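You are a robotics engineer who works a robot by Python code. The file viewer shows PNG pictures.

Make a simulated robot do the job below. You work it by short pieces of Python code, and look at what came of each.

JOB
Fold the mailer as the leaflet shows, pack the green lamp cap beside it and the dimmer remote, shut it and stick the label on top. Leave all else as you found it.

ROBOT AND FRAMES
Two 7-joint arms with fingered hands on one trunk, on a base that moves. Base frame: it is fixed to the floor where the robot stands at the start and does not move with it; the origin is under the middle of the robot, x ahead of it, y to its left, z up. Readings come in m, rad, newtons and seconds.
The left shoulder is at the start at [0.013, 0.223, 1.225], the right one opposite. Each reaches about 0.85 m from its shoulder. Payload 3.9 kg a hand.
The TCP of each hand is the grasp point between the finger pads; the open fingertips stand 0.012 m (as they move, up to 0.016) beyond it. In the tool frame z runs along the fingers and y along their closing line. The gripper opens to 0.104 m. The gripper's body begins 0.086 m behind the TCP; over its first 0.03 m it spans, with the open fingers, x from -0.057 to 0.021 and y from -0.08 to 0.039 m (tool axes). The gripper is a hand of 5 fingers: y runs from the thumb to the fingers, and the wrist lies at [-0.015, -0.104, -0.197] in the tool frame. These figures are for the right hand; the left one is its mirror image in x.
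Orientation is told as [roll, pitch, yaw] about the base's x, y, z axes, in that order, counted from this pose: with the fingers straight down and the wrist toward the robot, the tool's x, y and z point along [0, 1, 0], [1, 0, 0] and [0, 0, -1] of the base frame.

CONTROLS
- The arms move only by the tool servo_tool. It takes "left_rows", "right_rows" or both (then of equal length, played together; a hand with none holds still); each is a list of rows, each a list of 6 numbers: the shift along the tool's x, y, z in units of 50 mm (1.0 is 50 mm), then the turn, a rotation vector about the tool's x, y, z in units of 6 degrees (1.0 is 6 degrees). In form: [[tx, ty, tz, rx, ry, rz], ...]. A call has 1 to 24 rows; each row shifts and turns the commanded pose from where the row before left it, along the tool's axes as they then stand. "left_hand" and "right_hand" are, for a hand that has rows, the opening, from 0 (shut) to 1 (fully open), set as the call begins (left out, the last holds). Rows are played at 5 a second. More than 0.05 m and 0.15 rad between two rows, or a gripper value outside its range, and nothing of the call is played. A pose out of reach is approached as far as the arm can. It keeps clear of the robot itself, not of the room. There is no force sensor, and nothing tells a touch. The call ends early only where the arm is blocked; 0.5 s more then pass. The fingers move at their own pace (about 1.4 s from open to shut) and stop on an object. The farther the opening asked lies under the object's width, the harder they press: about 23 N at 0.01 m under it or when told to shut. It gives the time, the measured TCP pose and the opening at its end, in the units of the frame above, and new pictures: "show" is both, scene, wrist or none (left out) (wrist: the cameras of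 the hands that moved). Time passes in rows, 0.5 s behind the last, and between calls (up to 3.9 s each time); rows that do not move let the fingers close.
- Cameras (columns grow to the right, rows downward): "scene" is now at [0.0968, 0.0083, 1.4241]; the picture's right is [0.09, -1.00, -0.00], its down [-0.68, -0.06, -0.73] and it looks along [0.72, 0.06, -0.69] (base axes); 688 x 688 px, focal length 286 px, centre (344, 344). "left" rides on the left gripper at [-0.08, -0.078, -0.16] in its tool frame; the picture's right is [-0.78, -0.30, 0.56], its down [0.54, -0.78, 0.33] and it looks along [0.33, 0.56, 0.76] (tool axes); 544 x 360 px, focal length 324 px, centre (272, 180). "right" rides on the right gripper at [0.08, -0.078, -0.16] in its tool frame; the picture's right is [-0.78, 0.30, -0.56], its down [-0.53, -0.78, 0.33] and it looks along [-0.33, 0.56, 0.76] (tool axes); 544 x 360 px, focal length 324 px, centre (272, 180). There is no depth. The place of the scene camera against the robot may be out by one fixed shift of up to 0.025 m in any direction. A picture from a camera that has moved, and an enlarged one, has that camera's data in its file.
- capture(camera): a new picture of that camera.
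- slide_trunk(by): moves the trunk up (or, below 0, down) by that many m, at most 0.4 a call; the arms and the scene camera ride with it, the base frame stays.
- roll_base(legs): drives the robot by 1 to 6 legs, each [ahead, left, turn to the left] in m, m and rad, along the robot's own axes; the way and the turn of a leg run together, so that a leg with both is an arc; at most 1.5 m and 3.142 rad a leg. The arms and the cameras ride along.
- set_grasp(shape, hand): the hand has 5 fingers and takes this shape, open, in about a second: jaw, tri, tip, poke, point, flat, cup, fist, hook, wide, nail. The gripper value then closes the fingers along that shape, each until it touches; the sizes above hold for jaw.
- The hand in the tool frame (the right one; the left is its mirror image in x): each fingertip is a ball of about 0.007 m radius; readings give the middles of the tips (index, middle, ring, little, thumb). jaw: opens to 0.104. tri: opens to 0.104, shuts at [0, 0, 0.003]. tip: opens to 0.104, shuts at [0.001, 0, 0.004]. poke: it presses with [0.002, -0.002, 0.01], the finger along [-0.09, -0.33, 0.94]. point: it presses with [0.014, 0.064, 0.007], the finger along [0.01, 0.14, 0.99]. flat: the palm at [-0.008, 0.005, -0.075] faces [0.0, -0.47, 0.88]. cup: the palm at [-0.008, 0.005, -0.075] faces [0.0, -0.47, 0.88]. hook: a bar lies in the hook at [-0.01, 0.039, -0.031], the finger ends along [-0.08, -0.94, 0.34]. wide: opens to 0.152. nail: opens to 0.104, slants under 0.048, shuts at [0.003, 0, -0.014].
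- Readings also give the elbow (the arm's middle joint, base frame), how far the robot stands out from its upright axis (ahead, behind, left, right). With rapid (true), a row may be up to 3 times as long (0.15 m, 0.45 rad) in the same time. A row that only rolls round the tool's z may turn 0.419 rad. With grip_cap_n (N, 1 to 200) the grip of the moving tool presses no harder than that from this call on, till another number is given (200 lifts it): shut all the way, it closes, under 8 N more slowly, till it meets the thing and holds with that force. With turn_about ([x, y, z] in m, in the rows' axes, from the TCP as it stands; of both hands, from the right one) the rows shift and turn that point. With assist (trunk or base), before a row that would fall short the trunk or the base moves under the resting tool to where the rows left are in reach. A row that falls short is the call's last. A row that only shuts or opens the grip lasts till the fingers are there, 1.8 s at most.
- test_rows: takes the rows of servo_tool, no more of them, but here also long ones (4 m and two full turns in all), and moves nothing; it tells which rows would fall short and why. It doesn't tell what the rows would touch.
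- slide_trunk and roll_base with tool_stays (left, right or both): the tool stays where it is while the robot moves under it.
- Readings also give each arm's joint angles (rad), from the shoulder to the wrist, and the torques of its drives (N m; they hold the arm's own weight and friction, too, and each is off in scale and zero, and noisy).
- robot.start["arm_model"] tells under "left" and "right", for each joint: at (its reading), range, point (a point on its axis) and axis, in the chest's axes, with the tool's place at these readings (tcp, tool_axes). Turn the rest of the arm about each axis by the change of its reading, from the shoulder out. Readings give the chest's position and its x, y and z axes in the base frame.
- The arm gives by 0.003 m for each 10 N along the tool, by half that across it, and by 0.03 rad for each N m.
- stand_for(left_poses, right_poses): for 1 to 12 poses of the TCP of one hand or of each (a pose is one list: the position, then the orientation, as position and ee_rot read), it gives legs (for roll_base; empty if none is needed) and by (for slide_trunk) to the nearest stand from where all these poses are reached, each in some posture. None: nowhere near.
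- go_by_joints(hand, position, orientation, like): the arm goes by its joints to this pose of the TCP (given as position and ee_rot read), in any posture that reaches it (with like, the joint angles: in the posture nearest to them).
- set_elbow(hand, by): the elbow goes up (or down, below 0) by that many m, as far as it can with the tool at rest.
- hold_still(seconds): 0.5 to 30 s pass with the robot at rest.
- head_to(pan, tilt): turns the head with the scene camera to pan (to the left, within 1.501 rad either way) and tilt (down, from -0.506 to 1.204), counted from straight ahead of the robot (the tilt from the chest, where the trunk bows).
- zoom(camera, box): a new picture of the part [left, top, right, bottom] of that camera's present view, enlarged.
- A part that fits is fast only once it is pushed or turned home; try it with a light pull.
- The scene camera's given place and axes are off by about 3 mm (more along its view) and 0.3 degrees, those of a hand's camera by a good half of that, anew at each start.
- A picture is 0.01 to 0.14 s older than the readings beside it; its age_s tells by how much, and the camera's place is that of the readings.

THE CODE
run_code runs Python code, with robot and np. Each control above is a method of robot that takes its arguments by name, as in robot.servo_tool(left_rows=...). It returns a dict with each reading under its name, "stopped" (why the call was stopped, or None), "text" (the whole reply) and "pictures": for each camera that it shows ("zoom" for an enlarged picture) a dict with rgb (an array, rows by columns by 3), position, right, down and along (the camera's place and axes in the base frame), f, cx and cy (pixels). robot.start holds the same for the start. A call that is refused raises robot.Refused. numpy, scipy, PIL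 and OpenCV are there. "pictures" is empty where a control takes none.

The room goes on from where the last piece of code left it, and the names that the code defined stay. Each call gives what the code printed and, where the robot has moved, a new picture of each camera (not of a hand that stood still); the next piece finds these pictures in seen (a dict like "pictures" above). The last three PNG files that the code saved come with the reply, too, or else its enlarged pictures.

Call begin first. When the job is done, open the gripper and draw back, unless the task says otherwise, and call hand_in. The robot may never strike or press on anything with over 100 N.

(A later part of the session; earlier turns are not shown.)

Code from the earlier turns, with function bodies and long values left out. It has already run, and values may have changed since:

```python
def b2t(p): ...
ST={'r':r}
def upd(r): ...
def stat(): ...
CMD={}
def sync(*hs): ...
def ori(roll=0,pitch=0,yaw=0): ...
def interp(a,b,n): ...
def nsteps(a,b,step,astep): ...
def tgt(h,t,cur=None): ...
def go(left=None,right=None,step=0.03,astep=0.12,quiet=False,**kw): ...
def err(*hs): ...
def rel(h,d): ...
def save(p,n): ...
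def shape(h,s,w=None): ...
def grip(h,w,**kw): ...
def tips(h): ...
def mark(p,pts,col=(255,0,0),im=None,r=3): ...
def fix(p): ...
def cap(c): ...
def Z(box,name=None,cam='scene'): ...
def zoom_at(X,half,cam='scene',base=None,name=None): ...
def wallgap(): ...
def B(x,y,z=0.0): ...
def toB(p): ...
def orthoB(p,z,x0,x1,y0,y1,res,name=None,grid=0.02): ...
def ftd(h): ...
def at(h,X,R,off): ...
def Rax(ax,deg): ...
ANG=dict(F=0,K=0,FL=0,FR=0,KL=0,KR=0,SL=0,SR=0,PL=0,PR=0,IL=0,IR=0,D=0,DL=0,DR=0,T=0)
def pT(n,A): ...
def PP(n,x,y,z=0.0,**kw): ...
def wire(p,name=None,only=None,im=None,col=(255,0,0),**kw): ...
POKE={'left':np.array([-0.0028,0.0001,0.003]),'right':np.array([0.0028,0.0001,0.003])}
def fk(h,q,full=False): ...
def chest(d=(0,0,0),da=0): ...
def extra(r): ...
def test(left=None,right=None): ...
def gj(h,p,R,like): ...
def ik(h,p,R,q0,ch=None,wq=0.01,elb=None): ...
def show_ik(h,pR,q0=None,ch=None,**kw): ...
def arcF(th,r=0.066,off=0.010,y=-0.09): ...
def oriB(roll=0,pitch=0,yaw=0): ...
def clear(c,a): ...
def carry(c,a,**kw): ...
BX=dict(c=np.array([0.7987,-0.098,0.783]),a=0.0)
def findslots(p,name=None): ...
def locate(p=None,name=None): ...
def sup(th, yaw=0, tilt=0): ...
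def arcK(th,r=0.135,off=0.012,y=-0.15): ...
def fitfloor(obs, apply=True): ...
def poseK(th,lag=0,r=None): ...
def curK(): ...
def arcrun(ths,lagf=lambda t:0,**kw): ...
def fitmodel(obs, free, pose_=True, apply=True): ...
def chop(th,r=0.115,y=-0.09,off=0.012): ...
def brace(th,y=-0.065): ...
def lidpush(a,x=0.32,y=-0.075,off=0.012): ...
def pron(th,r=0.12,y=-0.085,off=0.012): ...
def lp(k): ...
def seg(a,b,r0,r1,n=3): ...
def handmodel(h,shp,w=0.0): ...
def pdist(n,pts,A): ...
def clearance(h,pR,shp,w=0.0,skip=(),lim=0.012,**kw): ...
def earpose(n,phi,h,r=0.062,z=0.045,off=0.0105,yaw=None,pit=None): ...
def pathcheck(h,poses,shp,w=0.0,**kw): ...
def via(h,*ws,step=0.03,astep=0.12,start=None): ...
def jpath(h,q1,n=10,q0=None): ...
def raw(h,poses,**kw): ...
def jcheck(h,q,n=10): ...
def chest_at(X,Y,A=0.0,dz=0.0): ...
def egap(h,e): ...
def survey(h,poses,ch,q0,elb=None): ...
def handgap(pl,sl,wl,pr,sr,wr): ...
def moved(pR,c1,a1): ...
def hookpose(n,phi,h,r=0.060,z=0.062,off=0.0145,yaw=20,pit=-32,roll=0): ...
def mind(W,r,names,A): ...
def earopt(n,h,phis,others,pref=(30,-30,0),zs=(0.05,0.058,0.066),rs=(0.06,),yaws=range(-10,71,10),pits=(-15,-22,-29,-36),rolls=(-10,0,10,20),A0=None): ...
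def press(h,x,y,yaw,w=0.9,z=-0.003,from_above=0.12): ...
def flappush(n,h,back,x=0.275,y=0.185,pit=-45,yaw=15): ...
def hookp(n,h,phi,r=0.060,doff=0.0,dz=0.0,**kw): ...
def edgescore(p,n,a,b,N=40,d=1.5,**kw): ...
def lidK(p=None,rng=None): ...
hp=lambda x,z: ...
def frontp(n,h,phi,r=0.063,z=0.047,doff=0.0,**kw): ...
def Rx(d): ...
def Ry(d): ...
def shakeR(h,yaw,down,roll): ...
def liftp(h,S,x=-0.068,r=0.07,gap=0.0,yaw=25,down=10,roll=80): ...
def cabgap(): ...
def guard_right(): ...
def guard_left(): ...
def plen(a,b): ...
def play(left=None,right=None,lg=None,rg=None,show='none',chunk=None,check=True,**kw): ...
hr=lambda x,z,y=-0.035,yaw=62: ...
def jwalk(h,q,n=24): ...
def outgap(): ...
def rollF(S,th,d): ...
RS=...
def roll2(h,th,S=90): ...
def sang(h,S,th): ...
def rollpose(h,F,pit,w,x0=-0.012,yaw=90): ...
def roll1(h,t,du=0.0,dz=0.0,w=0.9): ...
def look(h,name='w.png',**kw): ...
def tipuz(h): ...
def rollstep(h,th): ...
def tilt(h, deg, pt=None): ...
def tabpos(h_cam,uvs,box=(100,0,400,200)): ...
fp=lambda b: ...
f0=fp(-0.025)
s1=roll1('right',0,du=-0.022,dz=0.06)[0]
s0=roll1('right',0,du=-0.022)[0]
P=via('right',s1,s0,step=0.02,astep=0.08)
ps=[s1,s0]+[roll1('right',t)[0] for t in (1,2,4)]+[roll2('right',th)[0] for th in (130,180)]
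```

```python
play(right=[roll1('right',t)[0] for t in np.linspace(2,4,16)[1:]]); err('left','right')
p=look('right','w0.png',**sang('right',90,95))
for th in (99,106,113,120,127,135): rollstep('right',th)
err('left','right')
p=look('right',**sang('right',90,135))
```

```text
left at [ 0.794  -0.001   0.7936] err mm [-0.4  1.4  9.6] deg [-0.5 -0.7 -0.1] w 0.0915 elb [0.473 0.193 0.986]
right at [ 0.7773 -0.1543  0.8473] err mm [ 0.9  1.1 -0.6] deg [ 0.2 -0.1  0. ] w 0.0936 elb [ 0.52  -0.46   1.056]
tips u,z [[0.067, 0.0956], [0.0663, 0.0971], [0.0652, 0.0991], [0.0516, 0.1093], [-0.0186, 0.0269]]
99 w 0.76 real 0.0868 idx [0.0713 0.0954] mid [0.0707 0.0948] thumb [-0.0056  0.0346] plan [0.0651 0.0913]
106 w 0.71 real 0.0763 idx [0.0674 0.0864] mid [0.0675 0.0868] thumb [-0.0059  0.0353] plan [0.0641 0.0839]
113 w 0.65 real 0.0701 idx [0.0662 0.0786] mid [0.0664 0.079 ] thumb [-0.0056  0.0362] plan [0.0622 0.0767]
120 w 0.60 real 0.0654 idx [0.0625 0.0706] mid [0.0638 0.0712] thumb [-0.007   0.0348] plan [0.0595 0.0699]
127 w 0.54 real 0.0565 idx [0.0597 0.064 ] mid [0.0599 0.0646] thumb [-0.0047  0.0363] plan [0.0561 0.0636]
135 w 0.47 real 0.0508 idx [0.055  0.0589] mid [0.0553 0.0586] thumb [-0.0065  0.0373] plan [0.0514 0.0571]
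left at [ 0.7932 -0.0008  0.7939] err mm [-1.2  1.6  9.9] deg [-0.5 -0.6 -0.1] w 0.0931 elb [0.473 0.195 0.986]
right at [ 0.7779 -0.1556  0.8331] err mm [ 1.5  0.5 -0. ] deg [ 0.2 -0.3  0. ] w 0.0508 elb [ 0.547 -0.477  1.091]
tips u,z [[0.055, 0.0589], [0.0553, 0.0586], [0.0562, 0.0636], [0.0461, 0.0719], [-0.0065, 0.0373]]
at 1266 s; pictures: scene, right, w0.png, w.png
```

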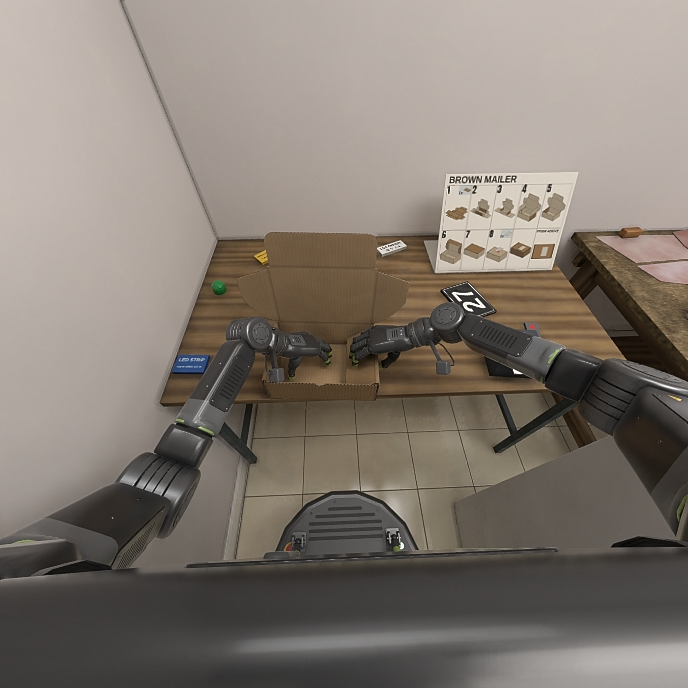

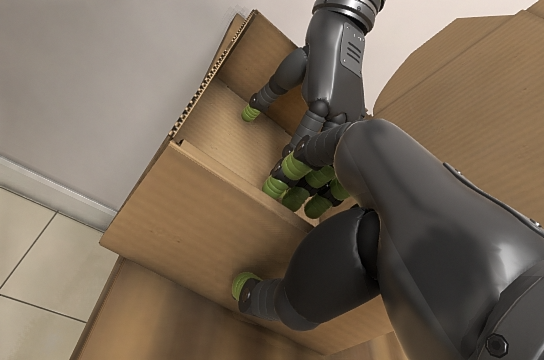

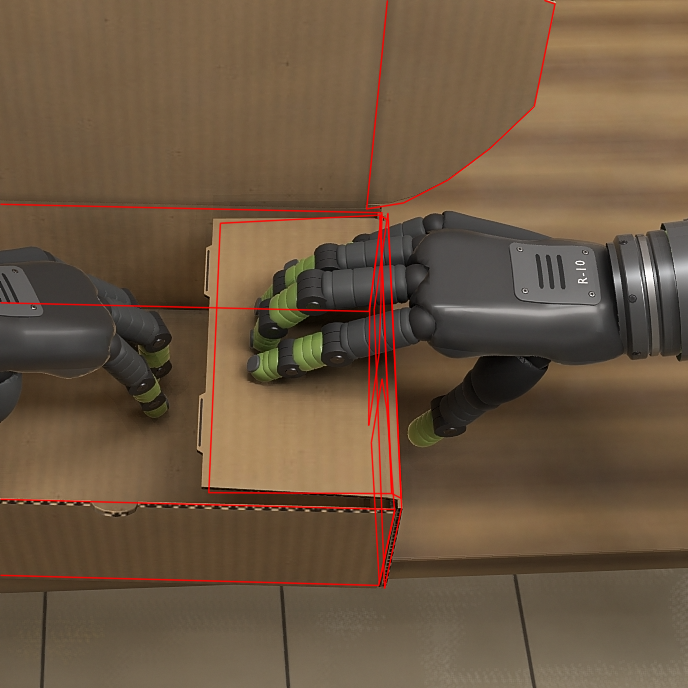

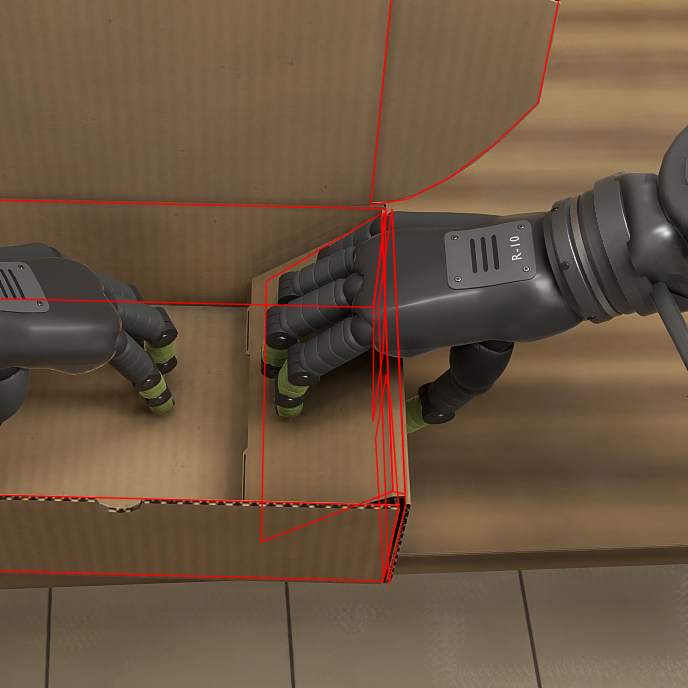

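```python
for th in (142,149,156,163,169): rollstep('right',th)
play(right=[CMD['right']]*6,rg=0.0,check=False); print(tipuz('right').round(4),ST['r']['right_width'])
save(Z([144,0,444,200],None,'left'),'r0.png')
for k in range(6):
    pR=tilt('right',3.5); play(right=[pR]*3,check=False); T=tipuz('right'); print(k,T[0].round(4),T[1].round(4),T[4].round(4),ST['r']['right_width']); 
    if T[:2,0].mean()-T[4,0]<0.0205: break
err('left','right')
save(Z([144,0,444,200],None,'left'),'r.png'); z1=zoom_at(B(-0.085,-0.13,0.07),22,name='a.png')
```

```text
142 w 0.41 real 0.0462 idx [0.0516 0.0519] mid [0.0512 0.0534] thumb [-0.0053  0.0368] plan [0.0467 0.052 ]
149 w 0.35 real 0.0372 idx [0.0417 0.0457] mid [0.0416 0.0475] thumb [-0.0063  0.0351] plan [0.0415 0.0476]
156 w 0.29 real 0.0299 idx [0.0358 0.0441] mid [0.036  0.0448] thumb [-0.0053  0.0393] plan [0.0359 0.0439]
163 w 0.23 real 0.0247 idx [0.0287 0.0398] mid [0.0283 0.0394] thumb [-0.005   0.0377] plan [0.03  0.041]
169 w 0.18 real 0.0212 idx [0.0279 0.0403] mid [0.0283 0.041 ] thumb [-0.005   0.0406] plan [0.0248 0.039 ]
[[ 0.0276  0.0396]
 [ 0.0282  0.0411]
 [ 0.0278  0.044 ]
 [ 0.0249  0.0571]
 [-0.0047  0.0406]] 0.0199
0 [0.0284 0.0404] [0.0289 0.0419] [-0.004   0.0396] 0.0197
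1 [0.0256 0.0429] [0.0265 0.0433] [-0.0038  0.0386] 0.0195
2 [0.0242 0.044 ] [0.0249 0.0441] [-0.0047  0.038 ] 0.0188
3 [0.0214 0.0453] [0.0229 0.0454] [-0.0056  0.0383] 0.0187
4 [0.0223 0.0469] [0.0225 0.0474] [-0.0033  0.0387] 0.018
5 [0.0206 0.047 ] [0.021  0.0485] [-0.0036  0.038 ] 0.0179
left at [ 0.7935 -0.0005  0.794 ] err mm [-0.8  1.9 10. ] deg [-0.8 -0.7 -0.4] w 0.0881 elb [0.475 0.196 0.984]
right at [ 0.7771 -0.1694  0.8276] err mm [ 1.6  0.5 -2.2] deg [-0.6  0.3  0.3] w 0.0179 elb [ 0.539 -0.482  1.087]
at 1279 s; pictures: scene, right, left, r0.png, r.png, a.png
```

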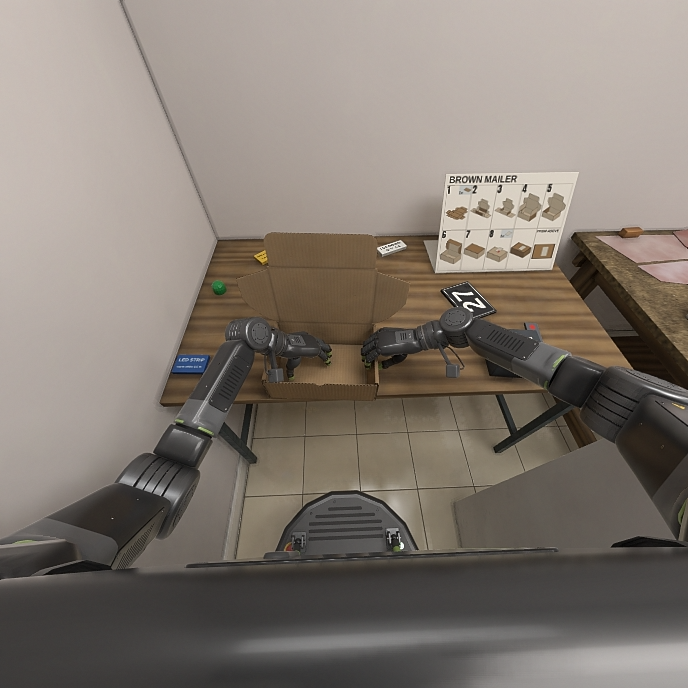

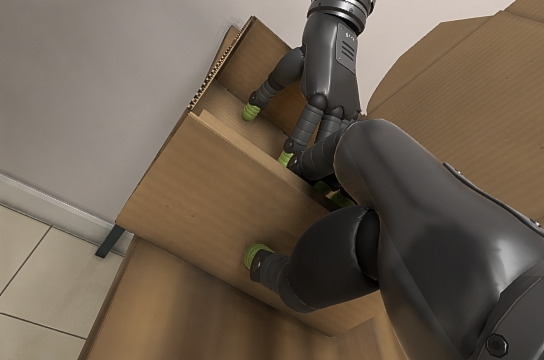

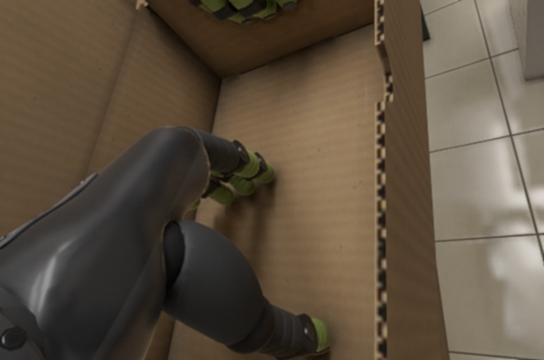

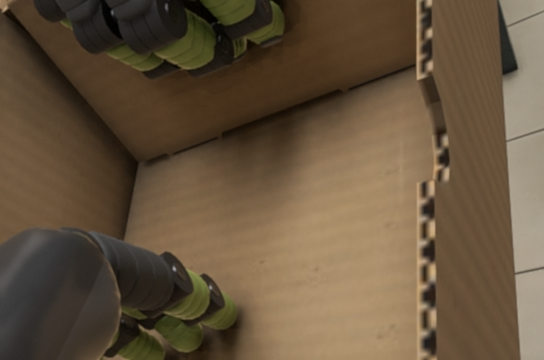

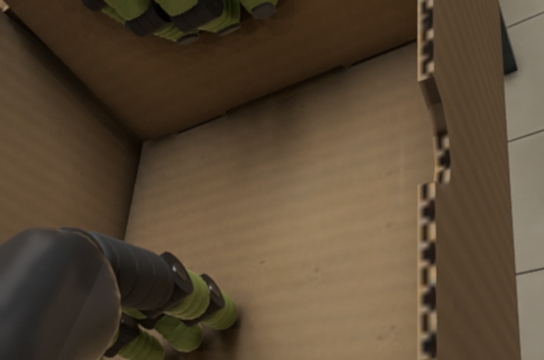

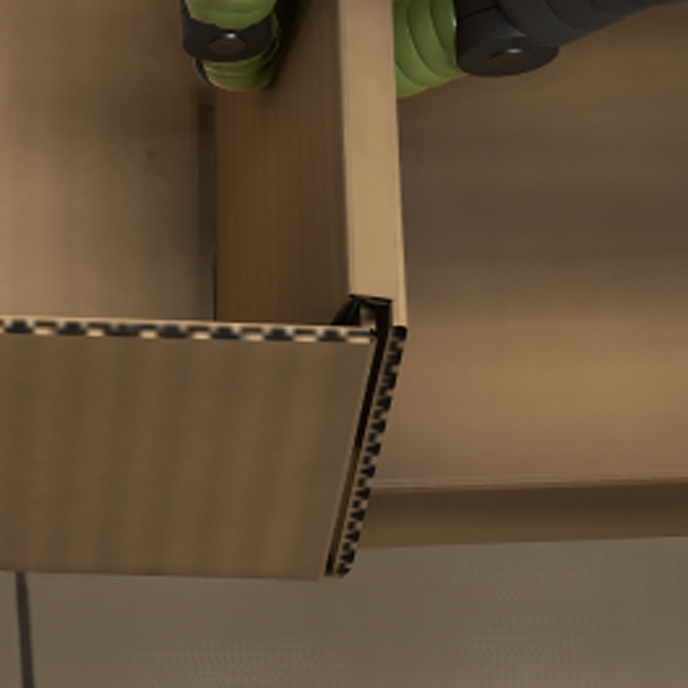

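```python
for k in range(3):
    pR=tilt('right',3.5); play(right=[pR]*4,check=False); T=tipuz('right'); print(k,T[0].round(4),T[1].round(4),T[3].round(4),T[4].round(4),ST['r']['right_width']); 
    if T[:2,0].mean()-T[4,0]<0.0205: break
err('left','right')
save(Z([144,0,444,200],None,'left'),'r.png'); z1=zoom_at(B(-0.085,-0.13,0.07),22,name='a.png')
```

```text
0 [0.0188 0.0473] [0.0194 0.0486] [0.0159 0.063 ] [-0.0048  0.0365] 0.0179
1 [0.0177 0.0496] [0.0183 0.0501] [0.0138 0.0643] [-0.0051  0.0366] 0.0179
2 [0.0177 0.0513] [0.0183 0.0518] [0.0149 0.0669] [-0.0049  0.0367] 0.0185
left at [ 0.7953 -0.0017  0.7944] err mm [ 0.9  0.7 10.4] deg [-0.5 -0.7 -0.2] w 0.0911 elb [0.476 0.194 0.987]
right at [ 0.7765 -0.1715  0.8288] err mm [ 1.2 -0.1 -2.8] deg [-1.6  0.2  1. ] w 0.0185 elb [ 0.526 -0.47   1.066]
at 1282 s; pictures: scene, right, left, r.png, a.png
```

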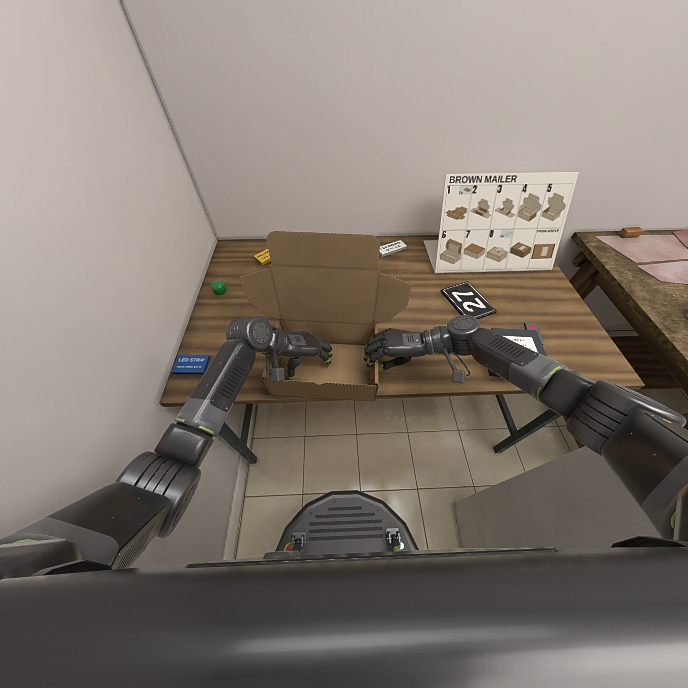

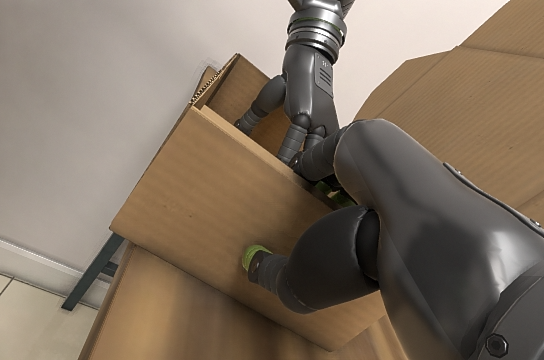

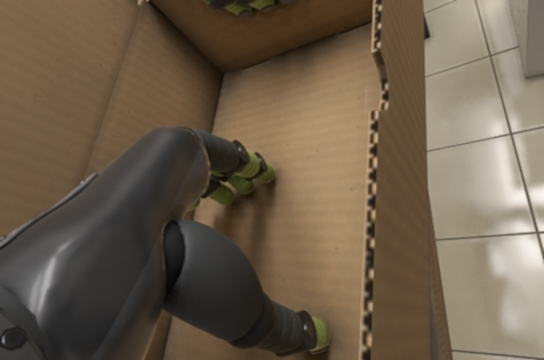

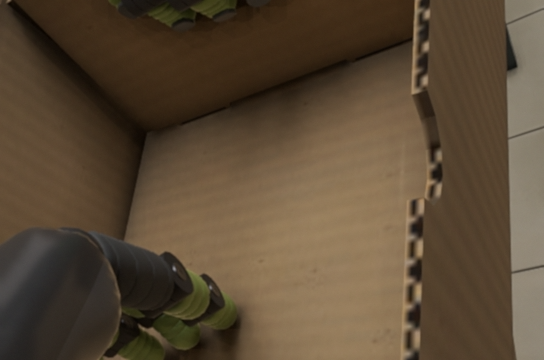

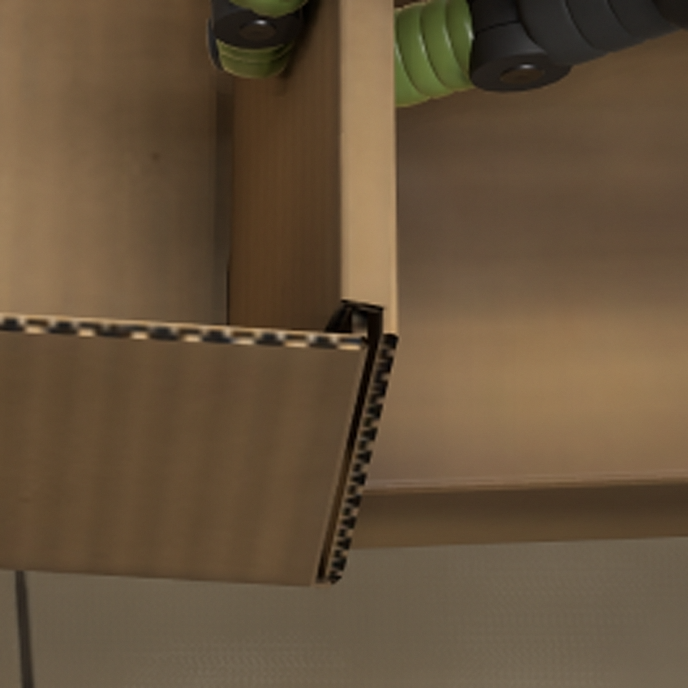

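```python
pR=(CMD['right'][0]+np.array([0,0,-0.002]),CMD['right'][1])
play(right=[pR]*3,rg=0.30,check=False); print(tipuz('right').round(4))
g=at('right',B(-0.012,-(0.135-0.011),0.043),oriB(0,8,90),[0,0,0.004])
print(clearance('right',g,'jaw',0.15,SR=90,PR=85,IR=83),test(right=via('right',g)))
play(right=via('right',g,step=0.01,astep=0.08),check=False)
save(Z([144,0,444,200],None,'left'),'r0.png')
play(right=[g]*8,rg=0.0,check=False); print(tipuz('right').round(4),ST['r']['right_width'])
for k in range(7):
    pR=tilt('right',3.5); play(right=[pR]*3,check=False); T=tipuz('right'); print(k,T[0].round(4),T[1].round(4),T[4].round(4),ST['r']['right_width']); 
    if T[:2,0].mean()-T[4,0]<0.0205: break
err('left','right')
save(Z([144,0,444,200],None,'left'),'r.png'); z1=zoom_at(B(-0.085,-0.13,0.07),22,name='a.png')
```

```text
[[ 0.0249  0.0553]
 [ 0.0249  0.0559]
 [ 0.0231  0.059 ]
 [ 0.0194  0.0706]
 [-0.0129  0.0296]]
{'FR': (-1, (0, -16, 3)), 'SR': (-6, (0, -16, 3)), 'PR': (1, (0, -30, -37)), 'IR': (-1, (6, 15, 4))} {}
[[ 0.0146  0.0437]
 [ 0.0153  0.0431]
 [ 0.0153  0.0462]
 [ 0.017   0.059 ]
 [-0.0026  0.0472]] 0.0054
0 [0.016  0.0438] [0.0159 0.0443] [-0.0031  0.047 ] 0.0048
left at [ 0.7941 -0.0014  0.7945] err mm [-0.3  1.  10.5] deg [-0.8 -0.9 -0.1] w 0.0884 elb [0.473 0.194 0.988]
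right at [ 0.7748 -0.1648  0.8308] err mm [-0.9 -0.  -0. ] deg [-0.3  0.1  0. ] w 0.0048 elb [ 0.598 -0.464  1.156]
at 1290 s; pictures: scene, right, r0.png, r.png, a.png
```

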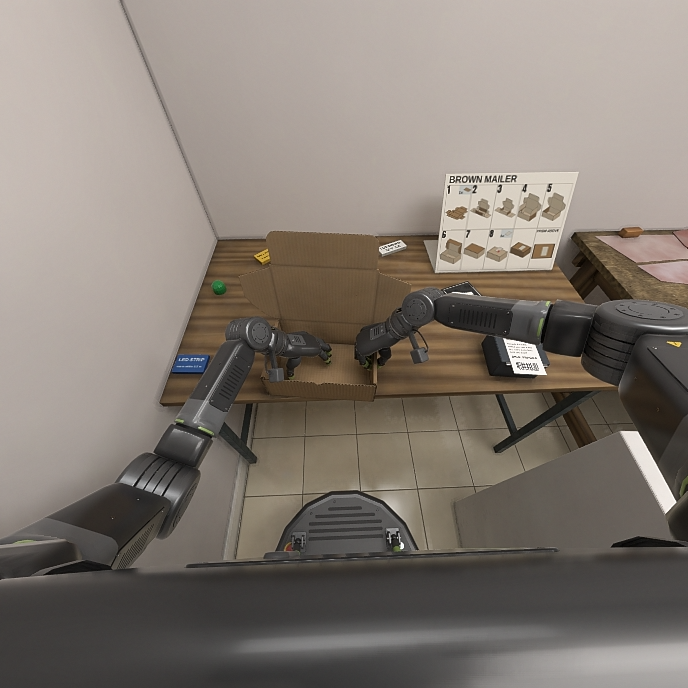

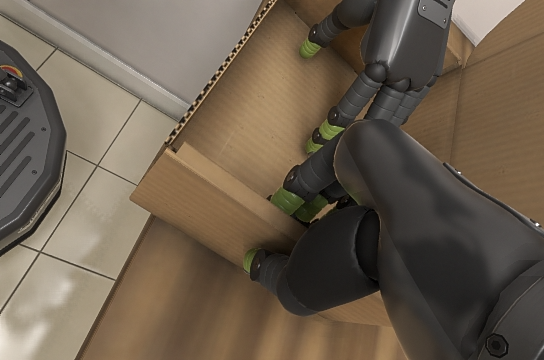

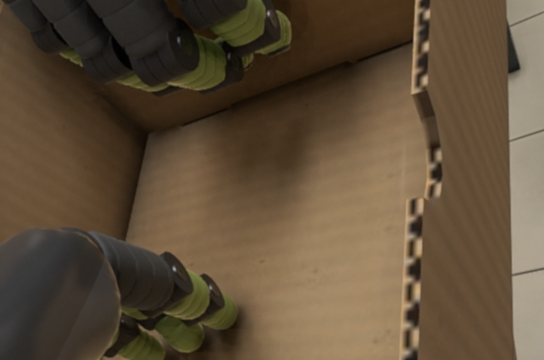

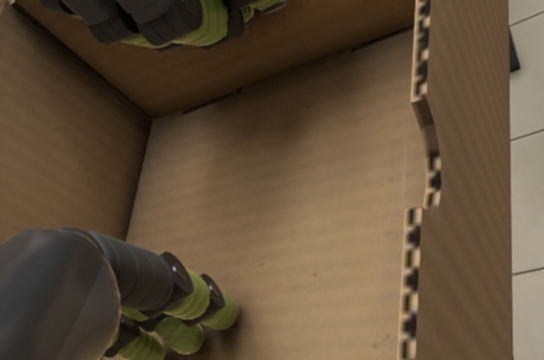

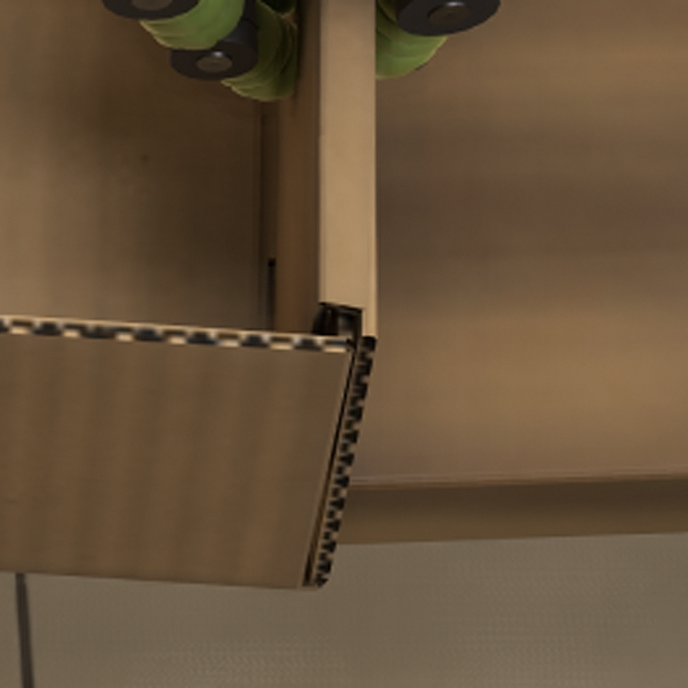

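```python
for k in range(3):
    pR=tilt('right',-3.5); pR=(pR[0]+np.array([0,0,-0.001]),pR[1]); play(right=[pR]*3,check=False); T=tipuz('right'); print(k,T[0].round(4),T[4].round(4),ST['r']['right_width'])
save(Z([190,10,390,130],None,'left'),'r0.png')
pR=(CMD['right'][0]+np.array([0,0,0.003]),CMD['right'][1])
play(right=[pR]*2,check=False); play(right=[pR]*5,rg=0.45,check=False)
go(right=(rel('right',(0,0,0.08)),oriB(0,0,90)),step=0.015)
go(right=(np.array([0.76,-0.30,1.0]),ori(0,-15,60)))
save(Z([190,10,390,130],None,'left'),'r.png'); z1=zoom_at(B(-0.0,-0.12,0.05),45,name='a.png')
```

```text
0 [0.0153 0.0434] [-0.0027  0.0473] 0.0046
1 [0.0159 0.0431] [-0.0035  0.047 ] 0.0057
2 [0.0155 0.0411] [-0.0022  0.0465] 0.0043
right at [ 0.7762 -0.1661  0.9086] err mm [ 0.4 -1.2  0.5] deg [-0.2  0.1  0.1] w 0.046 elb [ 0.592 -0.489  1.189]
right at [ 0.7632 -0.2989  0.9983] err mm [ 3.2  1.1 -1.7] deg [-0.  -0.1  0.1] w 0.046 elb [ 0.46  -0.611  1.227]
at 1302 s; pictures: scene, right, left, r0.png, r.png, a.png
```

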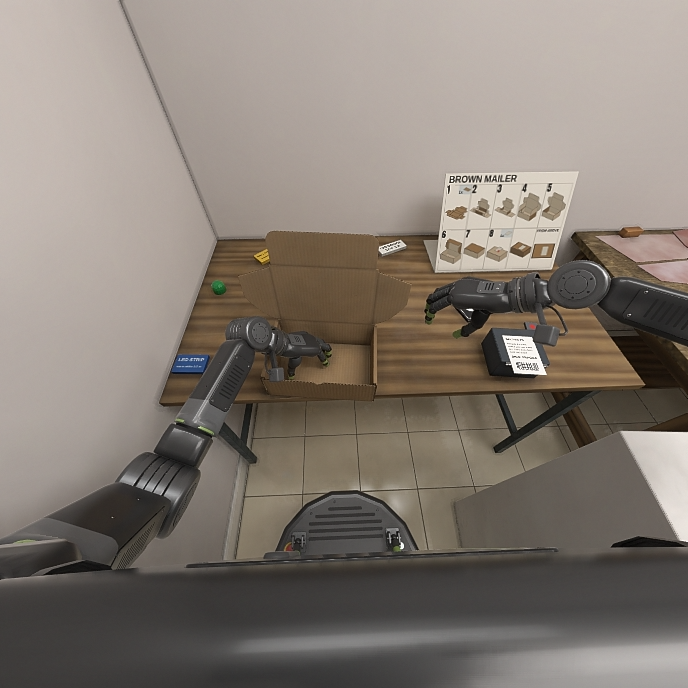

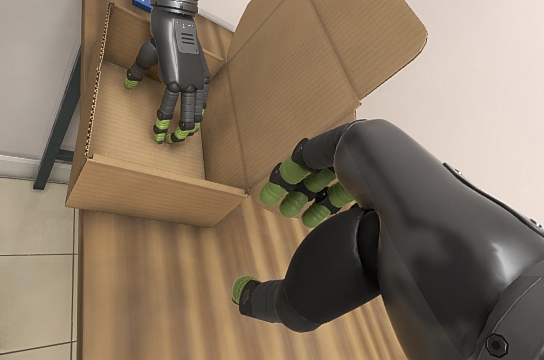

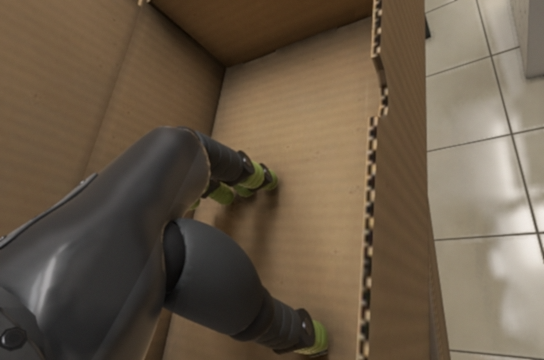

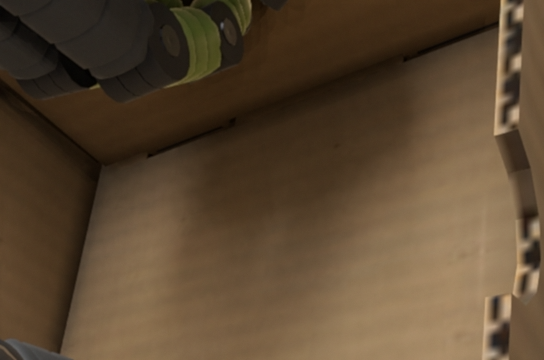

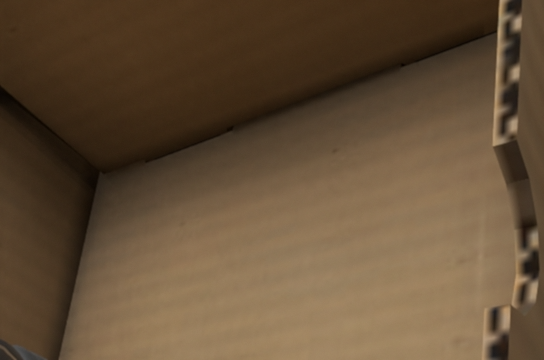

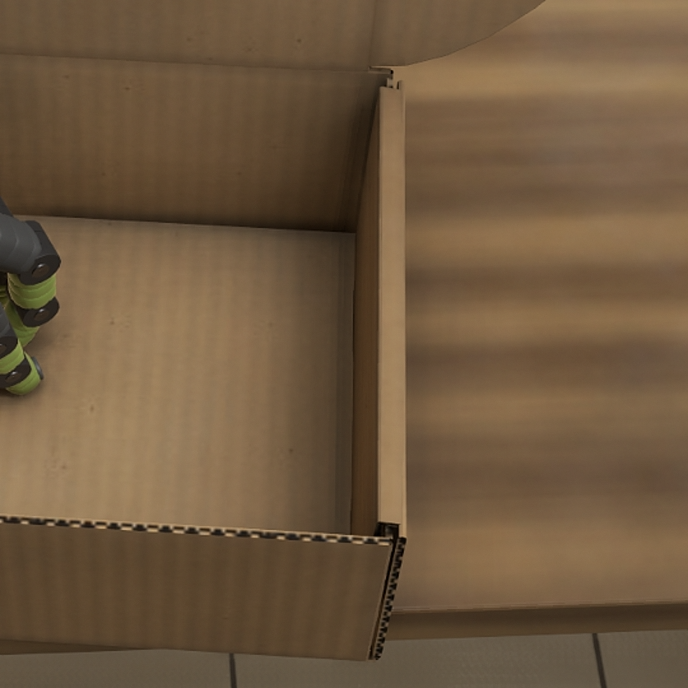

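```python
ANG.update(SR=90,PR=90,IR=90,KR=90,FR=90,K=89,F=89,D=-6,DR=0,DL=0)
p=zoom_at(B(0.03,-0.02,0.12),105); wire(p,'w.png',only=['floor','F','K','D','T','DL','DR','SR','SL']); save(p,'z.png')
shape('right','poke')
```

```text
at 1303 s; pictures: scene, right, w.png, z.png
```

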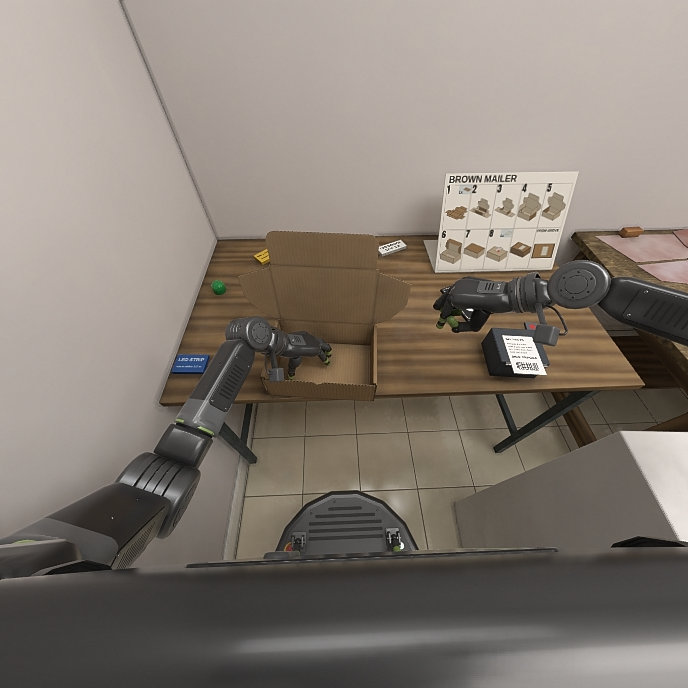

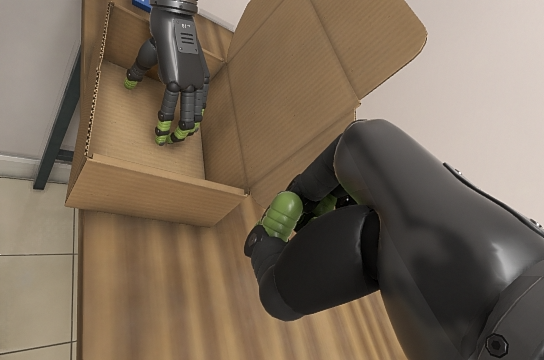

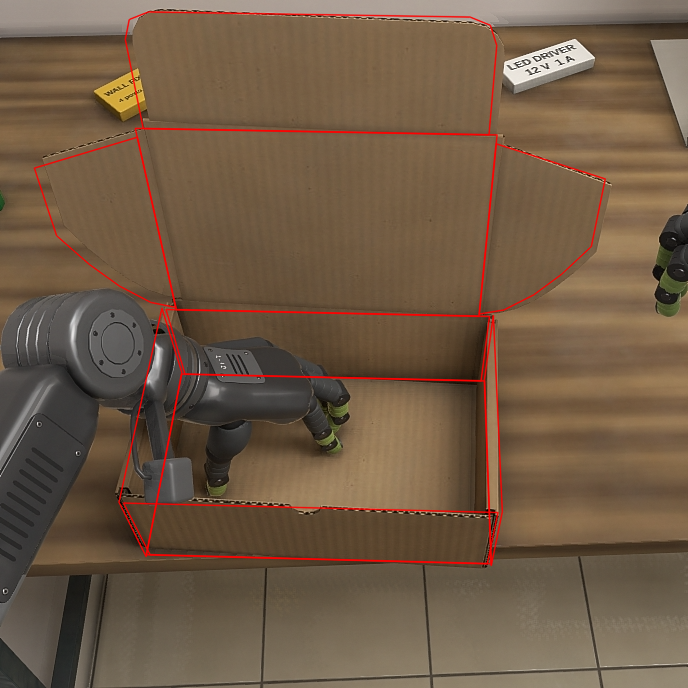

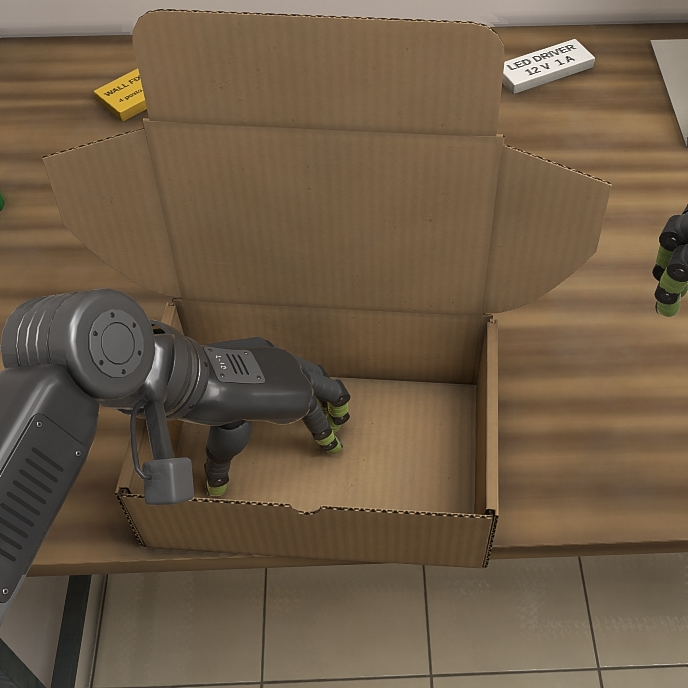

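```python
fitmodel([(p,125,494,'F',-0.176,0.132),(p,491,516,'F',-0.176,-0.132),(p,144,120,'D',0.345,0.1235),(p,503,136,'D',0.345,-0.1235),(p,43,158,'DL',0.311,0.2025),(p,610,184,'DR',0.311,-0.2025),(p,176,300,'K',0.1755,0.132),(p,492,315,'K',0.1755,-0.132),(p,485,567,'floor',-0.089,-0.135),(p,143,546,'floor',-0.089,0.135)],['D','DR','DL'])
FLP={'phi':[-15,0,45,90,120,145],'yaw':[75,75,60,40,25,15],'pit':[-35,-35,-35,-35,-35,-35]}
def flapp(h,phi,r=0.060,x=0.268,doff=0.0,**kw):
    sy=1 if h=='left' else -1; n='DL' if h=='left' else 'DR'; g=lambda k: np.interp(phi,FLP['phi'],FLP[k])
    return at(h,PP(n,x,sy*(0.1235+r),-0.009-doff,**dict(kw,**{n:phi})),oriB(0,g('pit'),-sy*g('yaw')),POKE[h])
for f in (0,20,45,70,90,120,145):
    pR=flapp('right',f); print(f,clearance('right',pR,'poke',DR=f,lim=0.015),handgap(CMD['left'],'jaw',0.9,pR,'poke',0))
survey('right',[flapp('right',f) for f in (0,45,90,145)],chest(),ST['r']['right_joint angles'])
```

```text
c [ 0.7997 -0.0425  0.783 ] a -0.1037 {'D': np.float64(-6.1), 'DR': np.float64(0.8), 'DL': np.float64(1.2)} res [3.2 2.  0.1 0.2 0.4 1.  3.3 2.6 1.2 0.7]
0 {'DR': (-8, (5, 11, -26))} 0.218
20 {'DR': (-9, (6, 16, -40))} 0.216
45 {'DR': (-7, (6, 16, -40))} 0.203
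70 {'DR': (-2, (6, 16, -40))} 0.184
90 {'DR': (-1, (3, 0, 3))} 0.167
120 {'DR': (-1, (3, 0, 3))} 0.144
145 {'DR': (-1, (3, 0, 3))} 0.107
[ 0.91  0.69 -1.03  1.11  2.37 -0.87 -1.5 ] 0.0 0.0 elb [ 0.546 -0.507  1.12 ] gap 0.108 wr [ 0.834 -0.43   1.066]
[ 0.87  0.91 -1.23  1.61  2.3  -0.29 -1.23] 0.0 0.0 elb [ 0.5   -0.561  1.142] gap 0.122 wr [ 0.743 -0.393  1.071]
[ 1.07  0.89 -1.62  1.93  2.81  0.49 -1.55] 0.0 0.0 elb [ 0.526 -0.555  1.168] gap 0.148 wr [ 0.67  -0.306  1.074]
[ 0.7   0.49 -1.19  1.88  2.81  1.1  -1.87] 0.0 0.0 elb [ 0.529 -0.452  1.052] gap 0.075 wr [ 0.655 -0.177  1.072]
at 1303 s; pictures: none, as the robot has not moved
```

```python
FLP={'phi':[-15,0,45,90,120,145],'yaw':[85,85,68,45,32,22],'pit':[-30,-30,-30,-30,-30,-30]}
a0=flapp('right',0,r=0.115,doff=0.014); a1=flapp('right',0,doff=0.014)
P=via('right',a0); print(pathcheck('right',P,'poke',lim=0.02),test(right=P)); play(right=P); stat()
for k in range(5):
    upd(robot.set_elbow(hand='right',by=-0.035)); e=b2t(ST['r']['right_elbow']); print(e.round(3),round(cabgap(),3),extra(ST['r']))
    if cabgap()<0.012 or extra(ST['r']): break
sw=[flapp('right',f) for f in np.linspace(0,146,22)]
print(test(right=via('right',a1)+sw),pathcheck('right',via('right',a1),'poke'))
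survey('right',[flapp('right',f) for f in (0,45,90,145)],chest(),ST['r']['right_joint angles'])
```

```text
{} {}
left p [ 0.7931 -0.0024  0.7935] rpy [  0.3  -0.8 -65.8] w 0.0939 jaw elb [0.472 0.195 0.986] q [0.389, 0.211, -0.394, 1.354, 0.827, -1.197, -0.895]
right p [ 0.9008 -0.2926  0.9643] rpy [ -0.1 -30.   79. ] w 0.0001 poke elb [ 0.583 -0.484  1.153] q [1.089, 0.604, -1.155, 0.726, 2.426, -1.248, -1.67]
base [ 0.3228 -0.0893] -0.009 chest [ 0.2951 -0.0897  1.2762] t 1305.5 out [0.635, 0.3, 0.353, 0.468] trunk [-0.39, 0.001]
[ 0.576 -0.47   1.13 ] 0.14 {}
[ 0.578 -0.429  1.097] 0.137 {}
[ 0.579 -0.425  1.094] 0.137 {'right hand out of reach, approached as far as the arm can': 'row 1'}
{} {'DR': -3}
[ 0.79  0.3  -0.19  0.91  1.51 -1.48 -1.41] 0.0 0.0 elb [ 0.569 -0.407  1.069] gap 0.124 wr [ 0.871 -0.427  1.083]
[ 0.43  0.3  -0.08  1.51  1.3  -1.25 -1.  ] 0.0 0.0 elb [ 0.483 -0.408  1.001] gap 0.086 wr [ 0.773 -0.397  1.088]
[ 0.2   0.04 -0.04  1.89  0.71 -1.1  -0.61] 0.0 0.0 elb [ 0.417 -0.326  0.96 ] gap 0.16 wr [ 0.69  -0.312  1.091]
[ 0.12 -0.35 -0.1   1.88 -0.01 -0.9  -0.35] 0.0 0.0 elb [ 0.391 -0.197  0.975] gap 0.288 wr [ 0.672 -0.198  1.089]
at 1308 s; pictures: scene, right
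```

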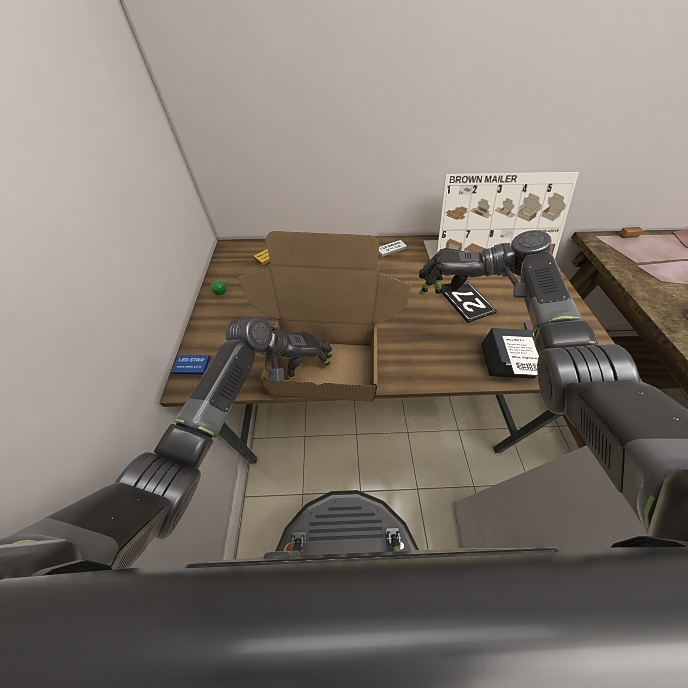

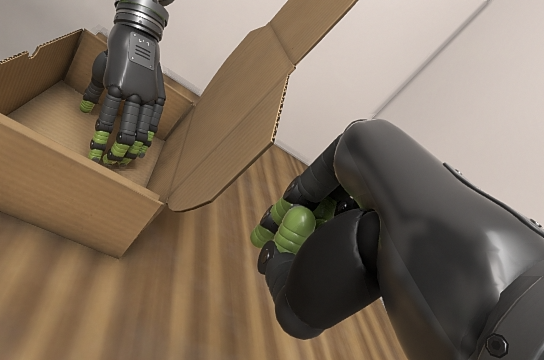

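```python
play(right=via('right',flapp('right',0,r=0.11,doff=0.02),flapp('right',0,doff=0.02),step=0.015))
play(right=[flapp('right',f,D=np.interp(f,[0,30],[-6,0])) for f in np.linspace(-6,50,9)]); err('right')
p=zoom_at(B(0.05,-0.08,0.15),90); wire(p,'w.png',only=['F','K','D','T','DL','DR','SR'],DR=50,D=0)
```

```text
right at [ 0.8335 -0.2183  0.9673] err mm [-0.5  0.3  0.6] deg [ 0.   0.1 -0.1] w 0.0001 elb [ 0.465 -0.413  0.991]
at 1312 s; pictures: scene, right, w.png
```

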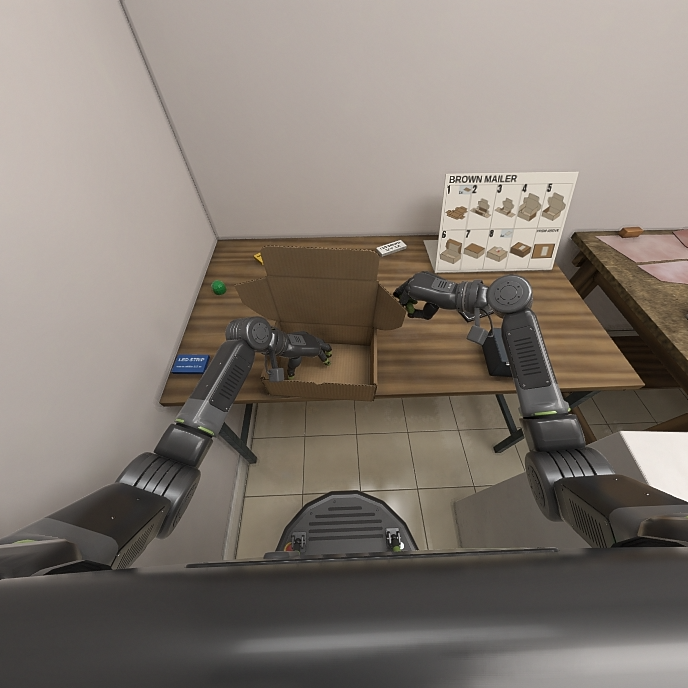

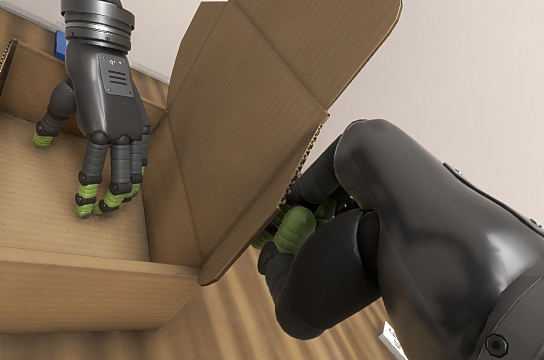

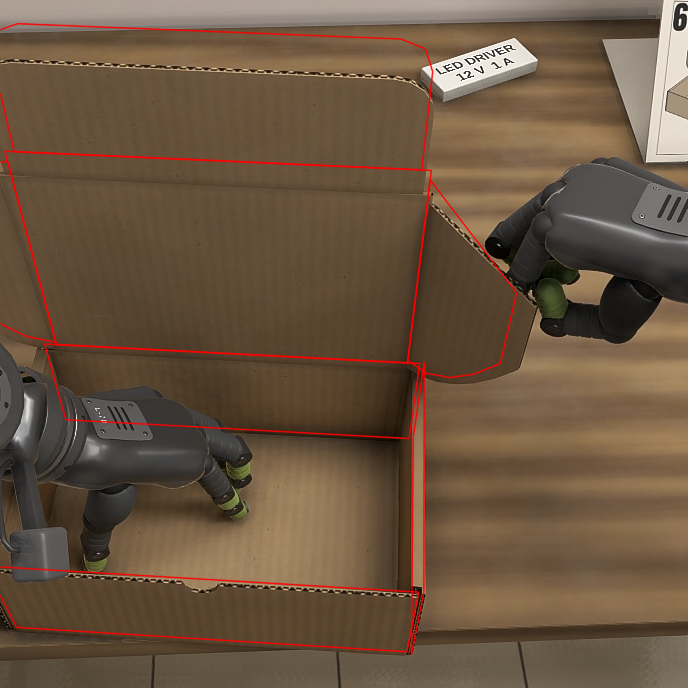

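```python
Df=lambda f: np.interp(f,[50,70,95,145],[1,3,0,-9])
play(right=[flapp('right',f,D=Df(f)) for f in np.linspace(56,148,15)]); err('right')
p1=zoom_at(B(0.05,-0.08,0.15),90); wire(p1,'w1.png',only=['F','K','D','T','DL','DR','SR'],DR=148,D=-9)
play(right=[flapp('right',f,D=Df(f)) for f in np.linspace(140,72,9)])
go(right=rel('right',(-0.01,-0.05,0.0)))
p=zoom_at(B(0.05,-0.08,0.15),90); wire(p,'w.png',only=['F','K','D','T','DL','DR','SR'],DR=92,D=-5)
```

```text
right at [ 0.857  -0.1299  0.9729] err mm [ 0.1 -0.4  1.4] deg [ 0.3 -0.  -0. ] w 0.0001 elb [ 0.43  -0.307  0.965]
right at [ 0.8068 -0.25    0.9659] err mm [-0.2 -1.4  1.6] deg [-0.  -0.2 -0.4] w 0.0001 elb [ 0.425 -0.541  1.061]
at 1319 s; pictures: scene, right, w1.png, w.png
```

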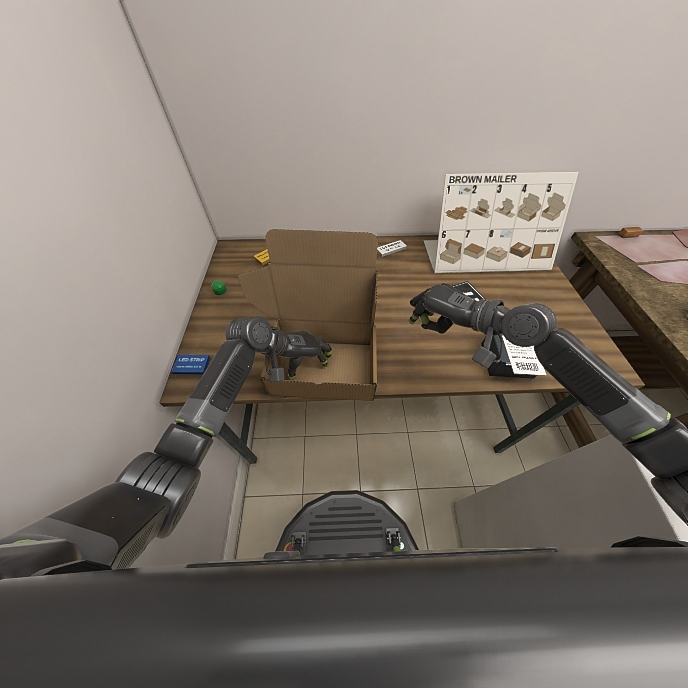

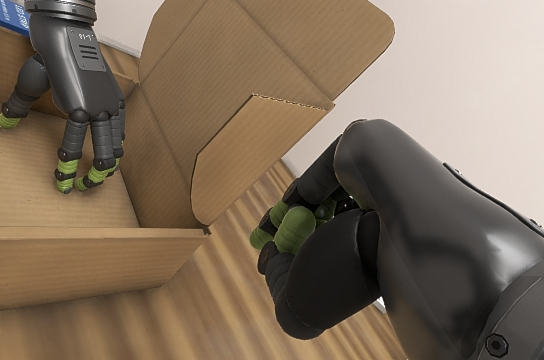

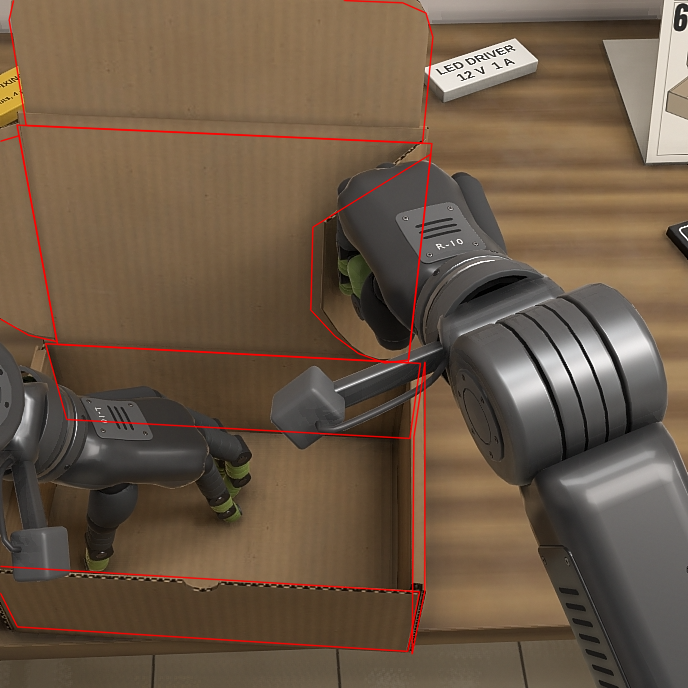

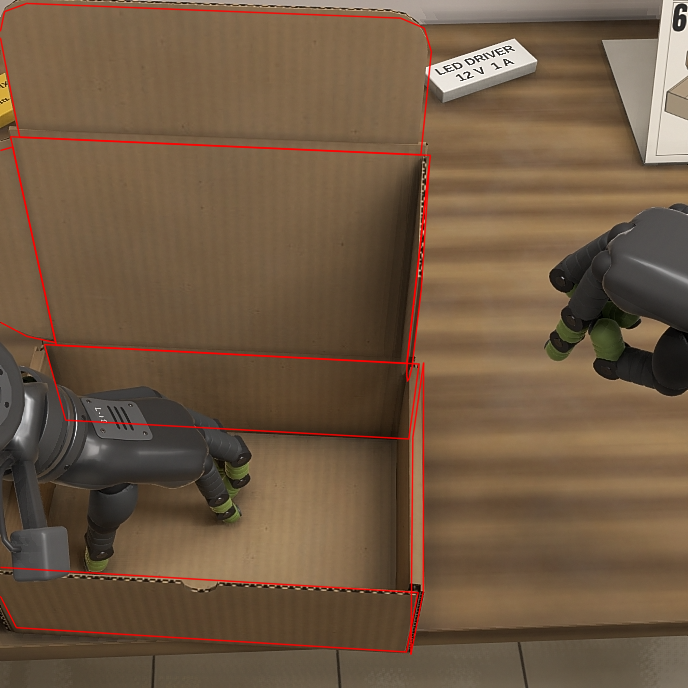

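```python
ANG.update(DR=92,D=-8)
go(right=(np.array([0.76,-0.36,1.03]),ori(0,-20,40)),quiet=True); shape('right','jaw')
go(left=rel('left',(0,0,0.022)),quiet=True); grip('left',0.4)
gl=(B(-0.089,0.0,0.054),oriB(0,0,0))
P=via('left',rel('left',(-0.01,0,0.11)),(gl[0]+np.array([0,0,0.08]),gl[1]),gl); print(pathcheck('left',P,'jaw',0.4))
play(left=P); play(left=[CMD['left']]*12,lg=0.0); print(ST['r']['left_width'])
c1=np.array([0.830,-0.11,0.783])
go(left=moved(CMD['left'],c1,-0.02),step=0.01,astep=0.03)
play(left=[CMD['left']]*3,lg=0.45); go(left=rel('left',(0,0,0.08)),quiet=True)
go(left=(np.array([0.76,0.08,1.0]),ori(0,-20,-40)),step=0.02)
BX.update(c=np.array([0.83,-0.095,0.783]),a=0.13)
p=zoom_at(B(0.03,0,0.12),105); wire(p,'w.png',only=['floor','F','K','D','T','DL','DR','SR','SL']); save(p,'z.png')
```

```text
{}
0.0002
left at [ 0.7394 -0.107   0.8381] err mm [-1.7  1.2  1.1] deg [ 0.3 -0.2 -0.4] w 0.0005 elb [0.443 0.14  0.966]
left elbow gap 0.058 -> 0.142
left elbow gap 0.070 -> 0.118
left elbow gap 0.064 -> 0.129
left at [0.7594 0.0822 1.0013] err mm [-0.6  2.2  1.3] deg [-0.1 -0.1 -0. ] w 0.0464 elb [0.408 0.191 0.958]
at 1352 s; pictures: scene, right, left, w.png, z.png
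```

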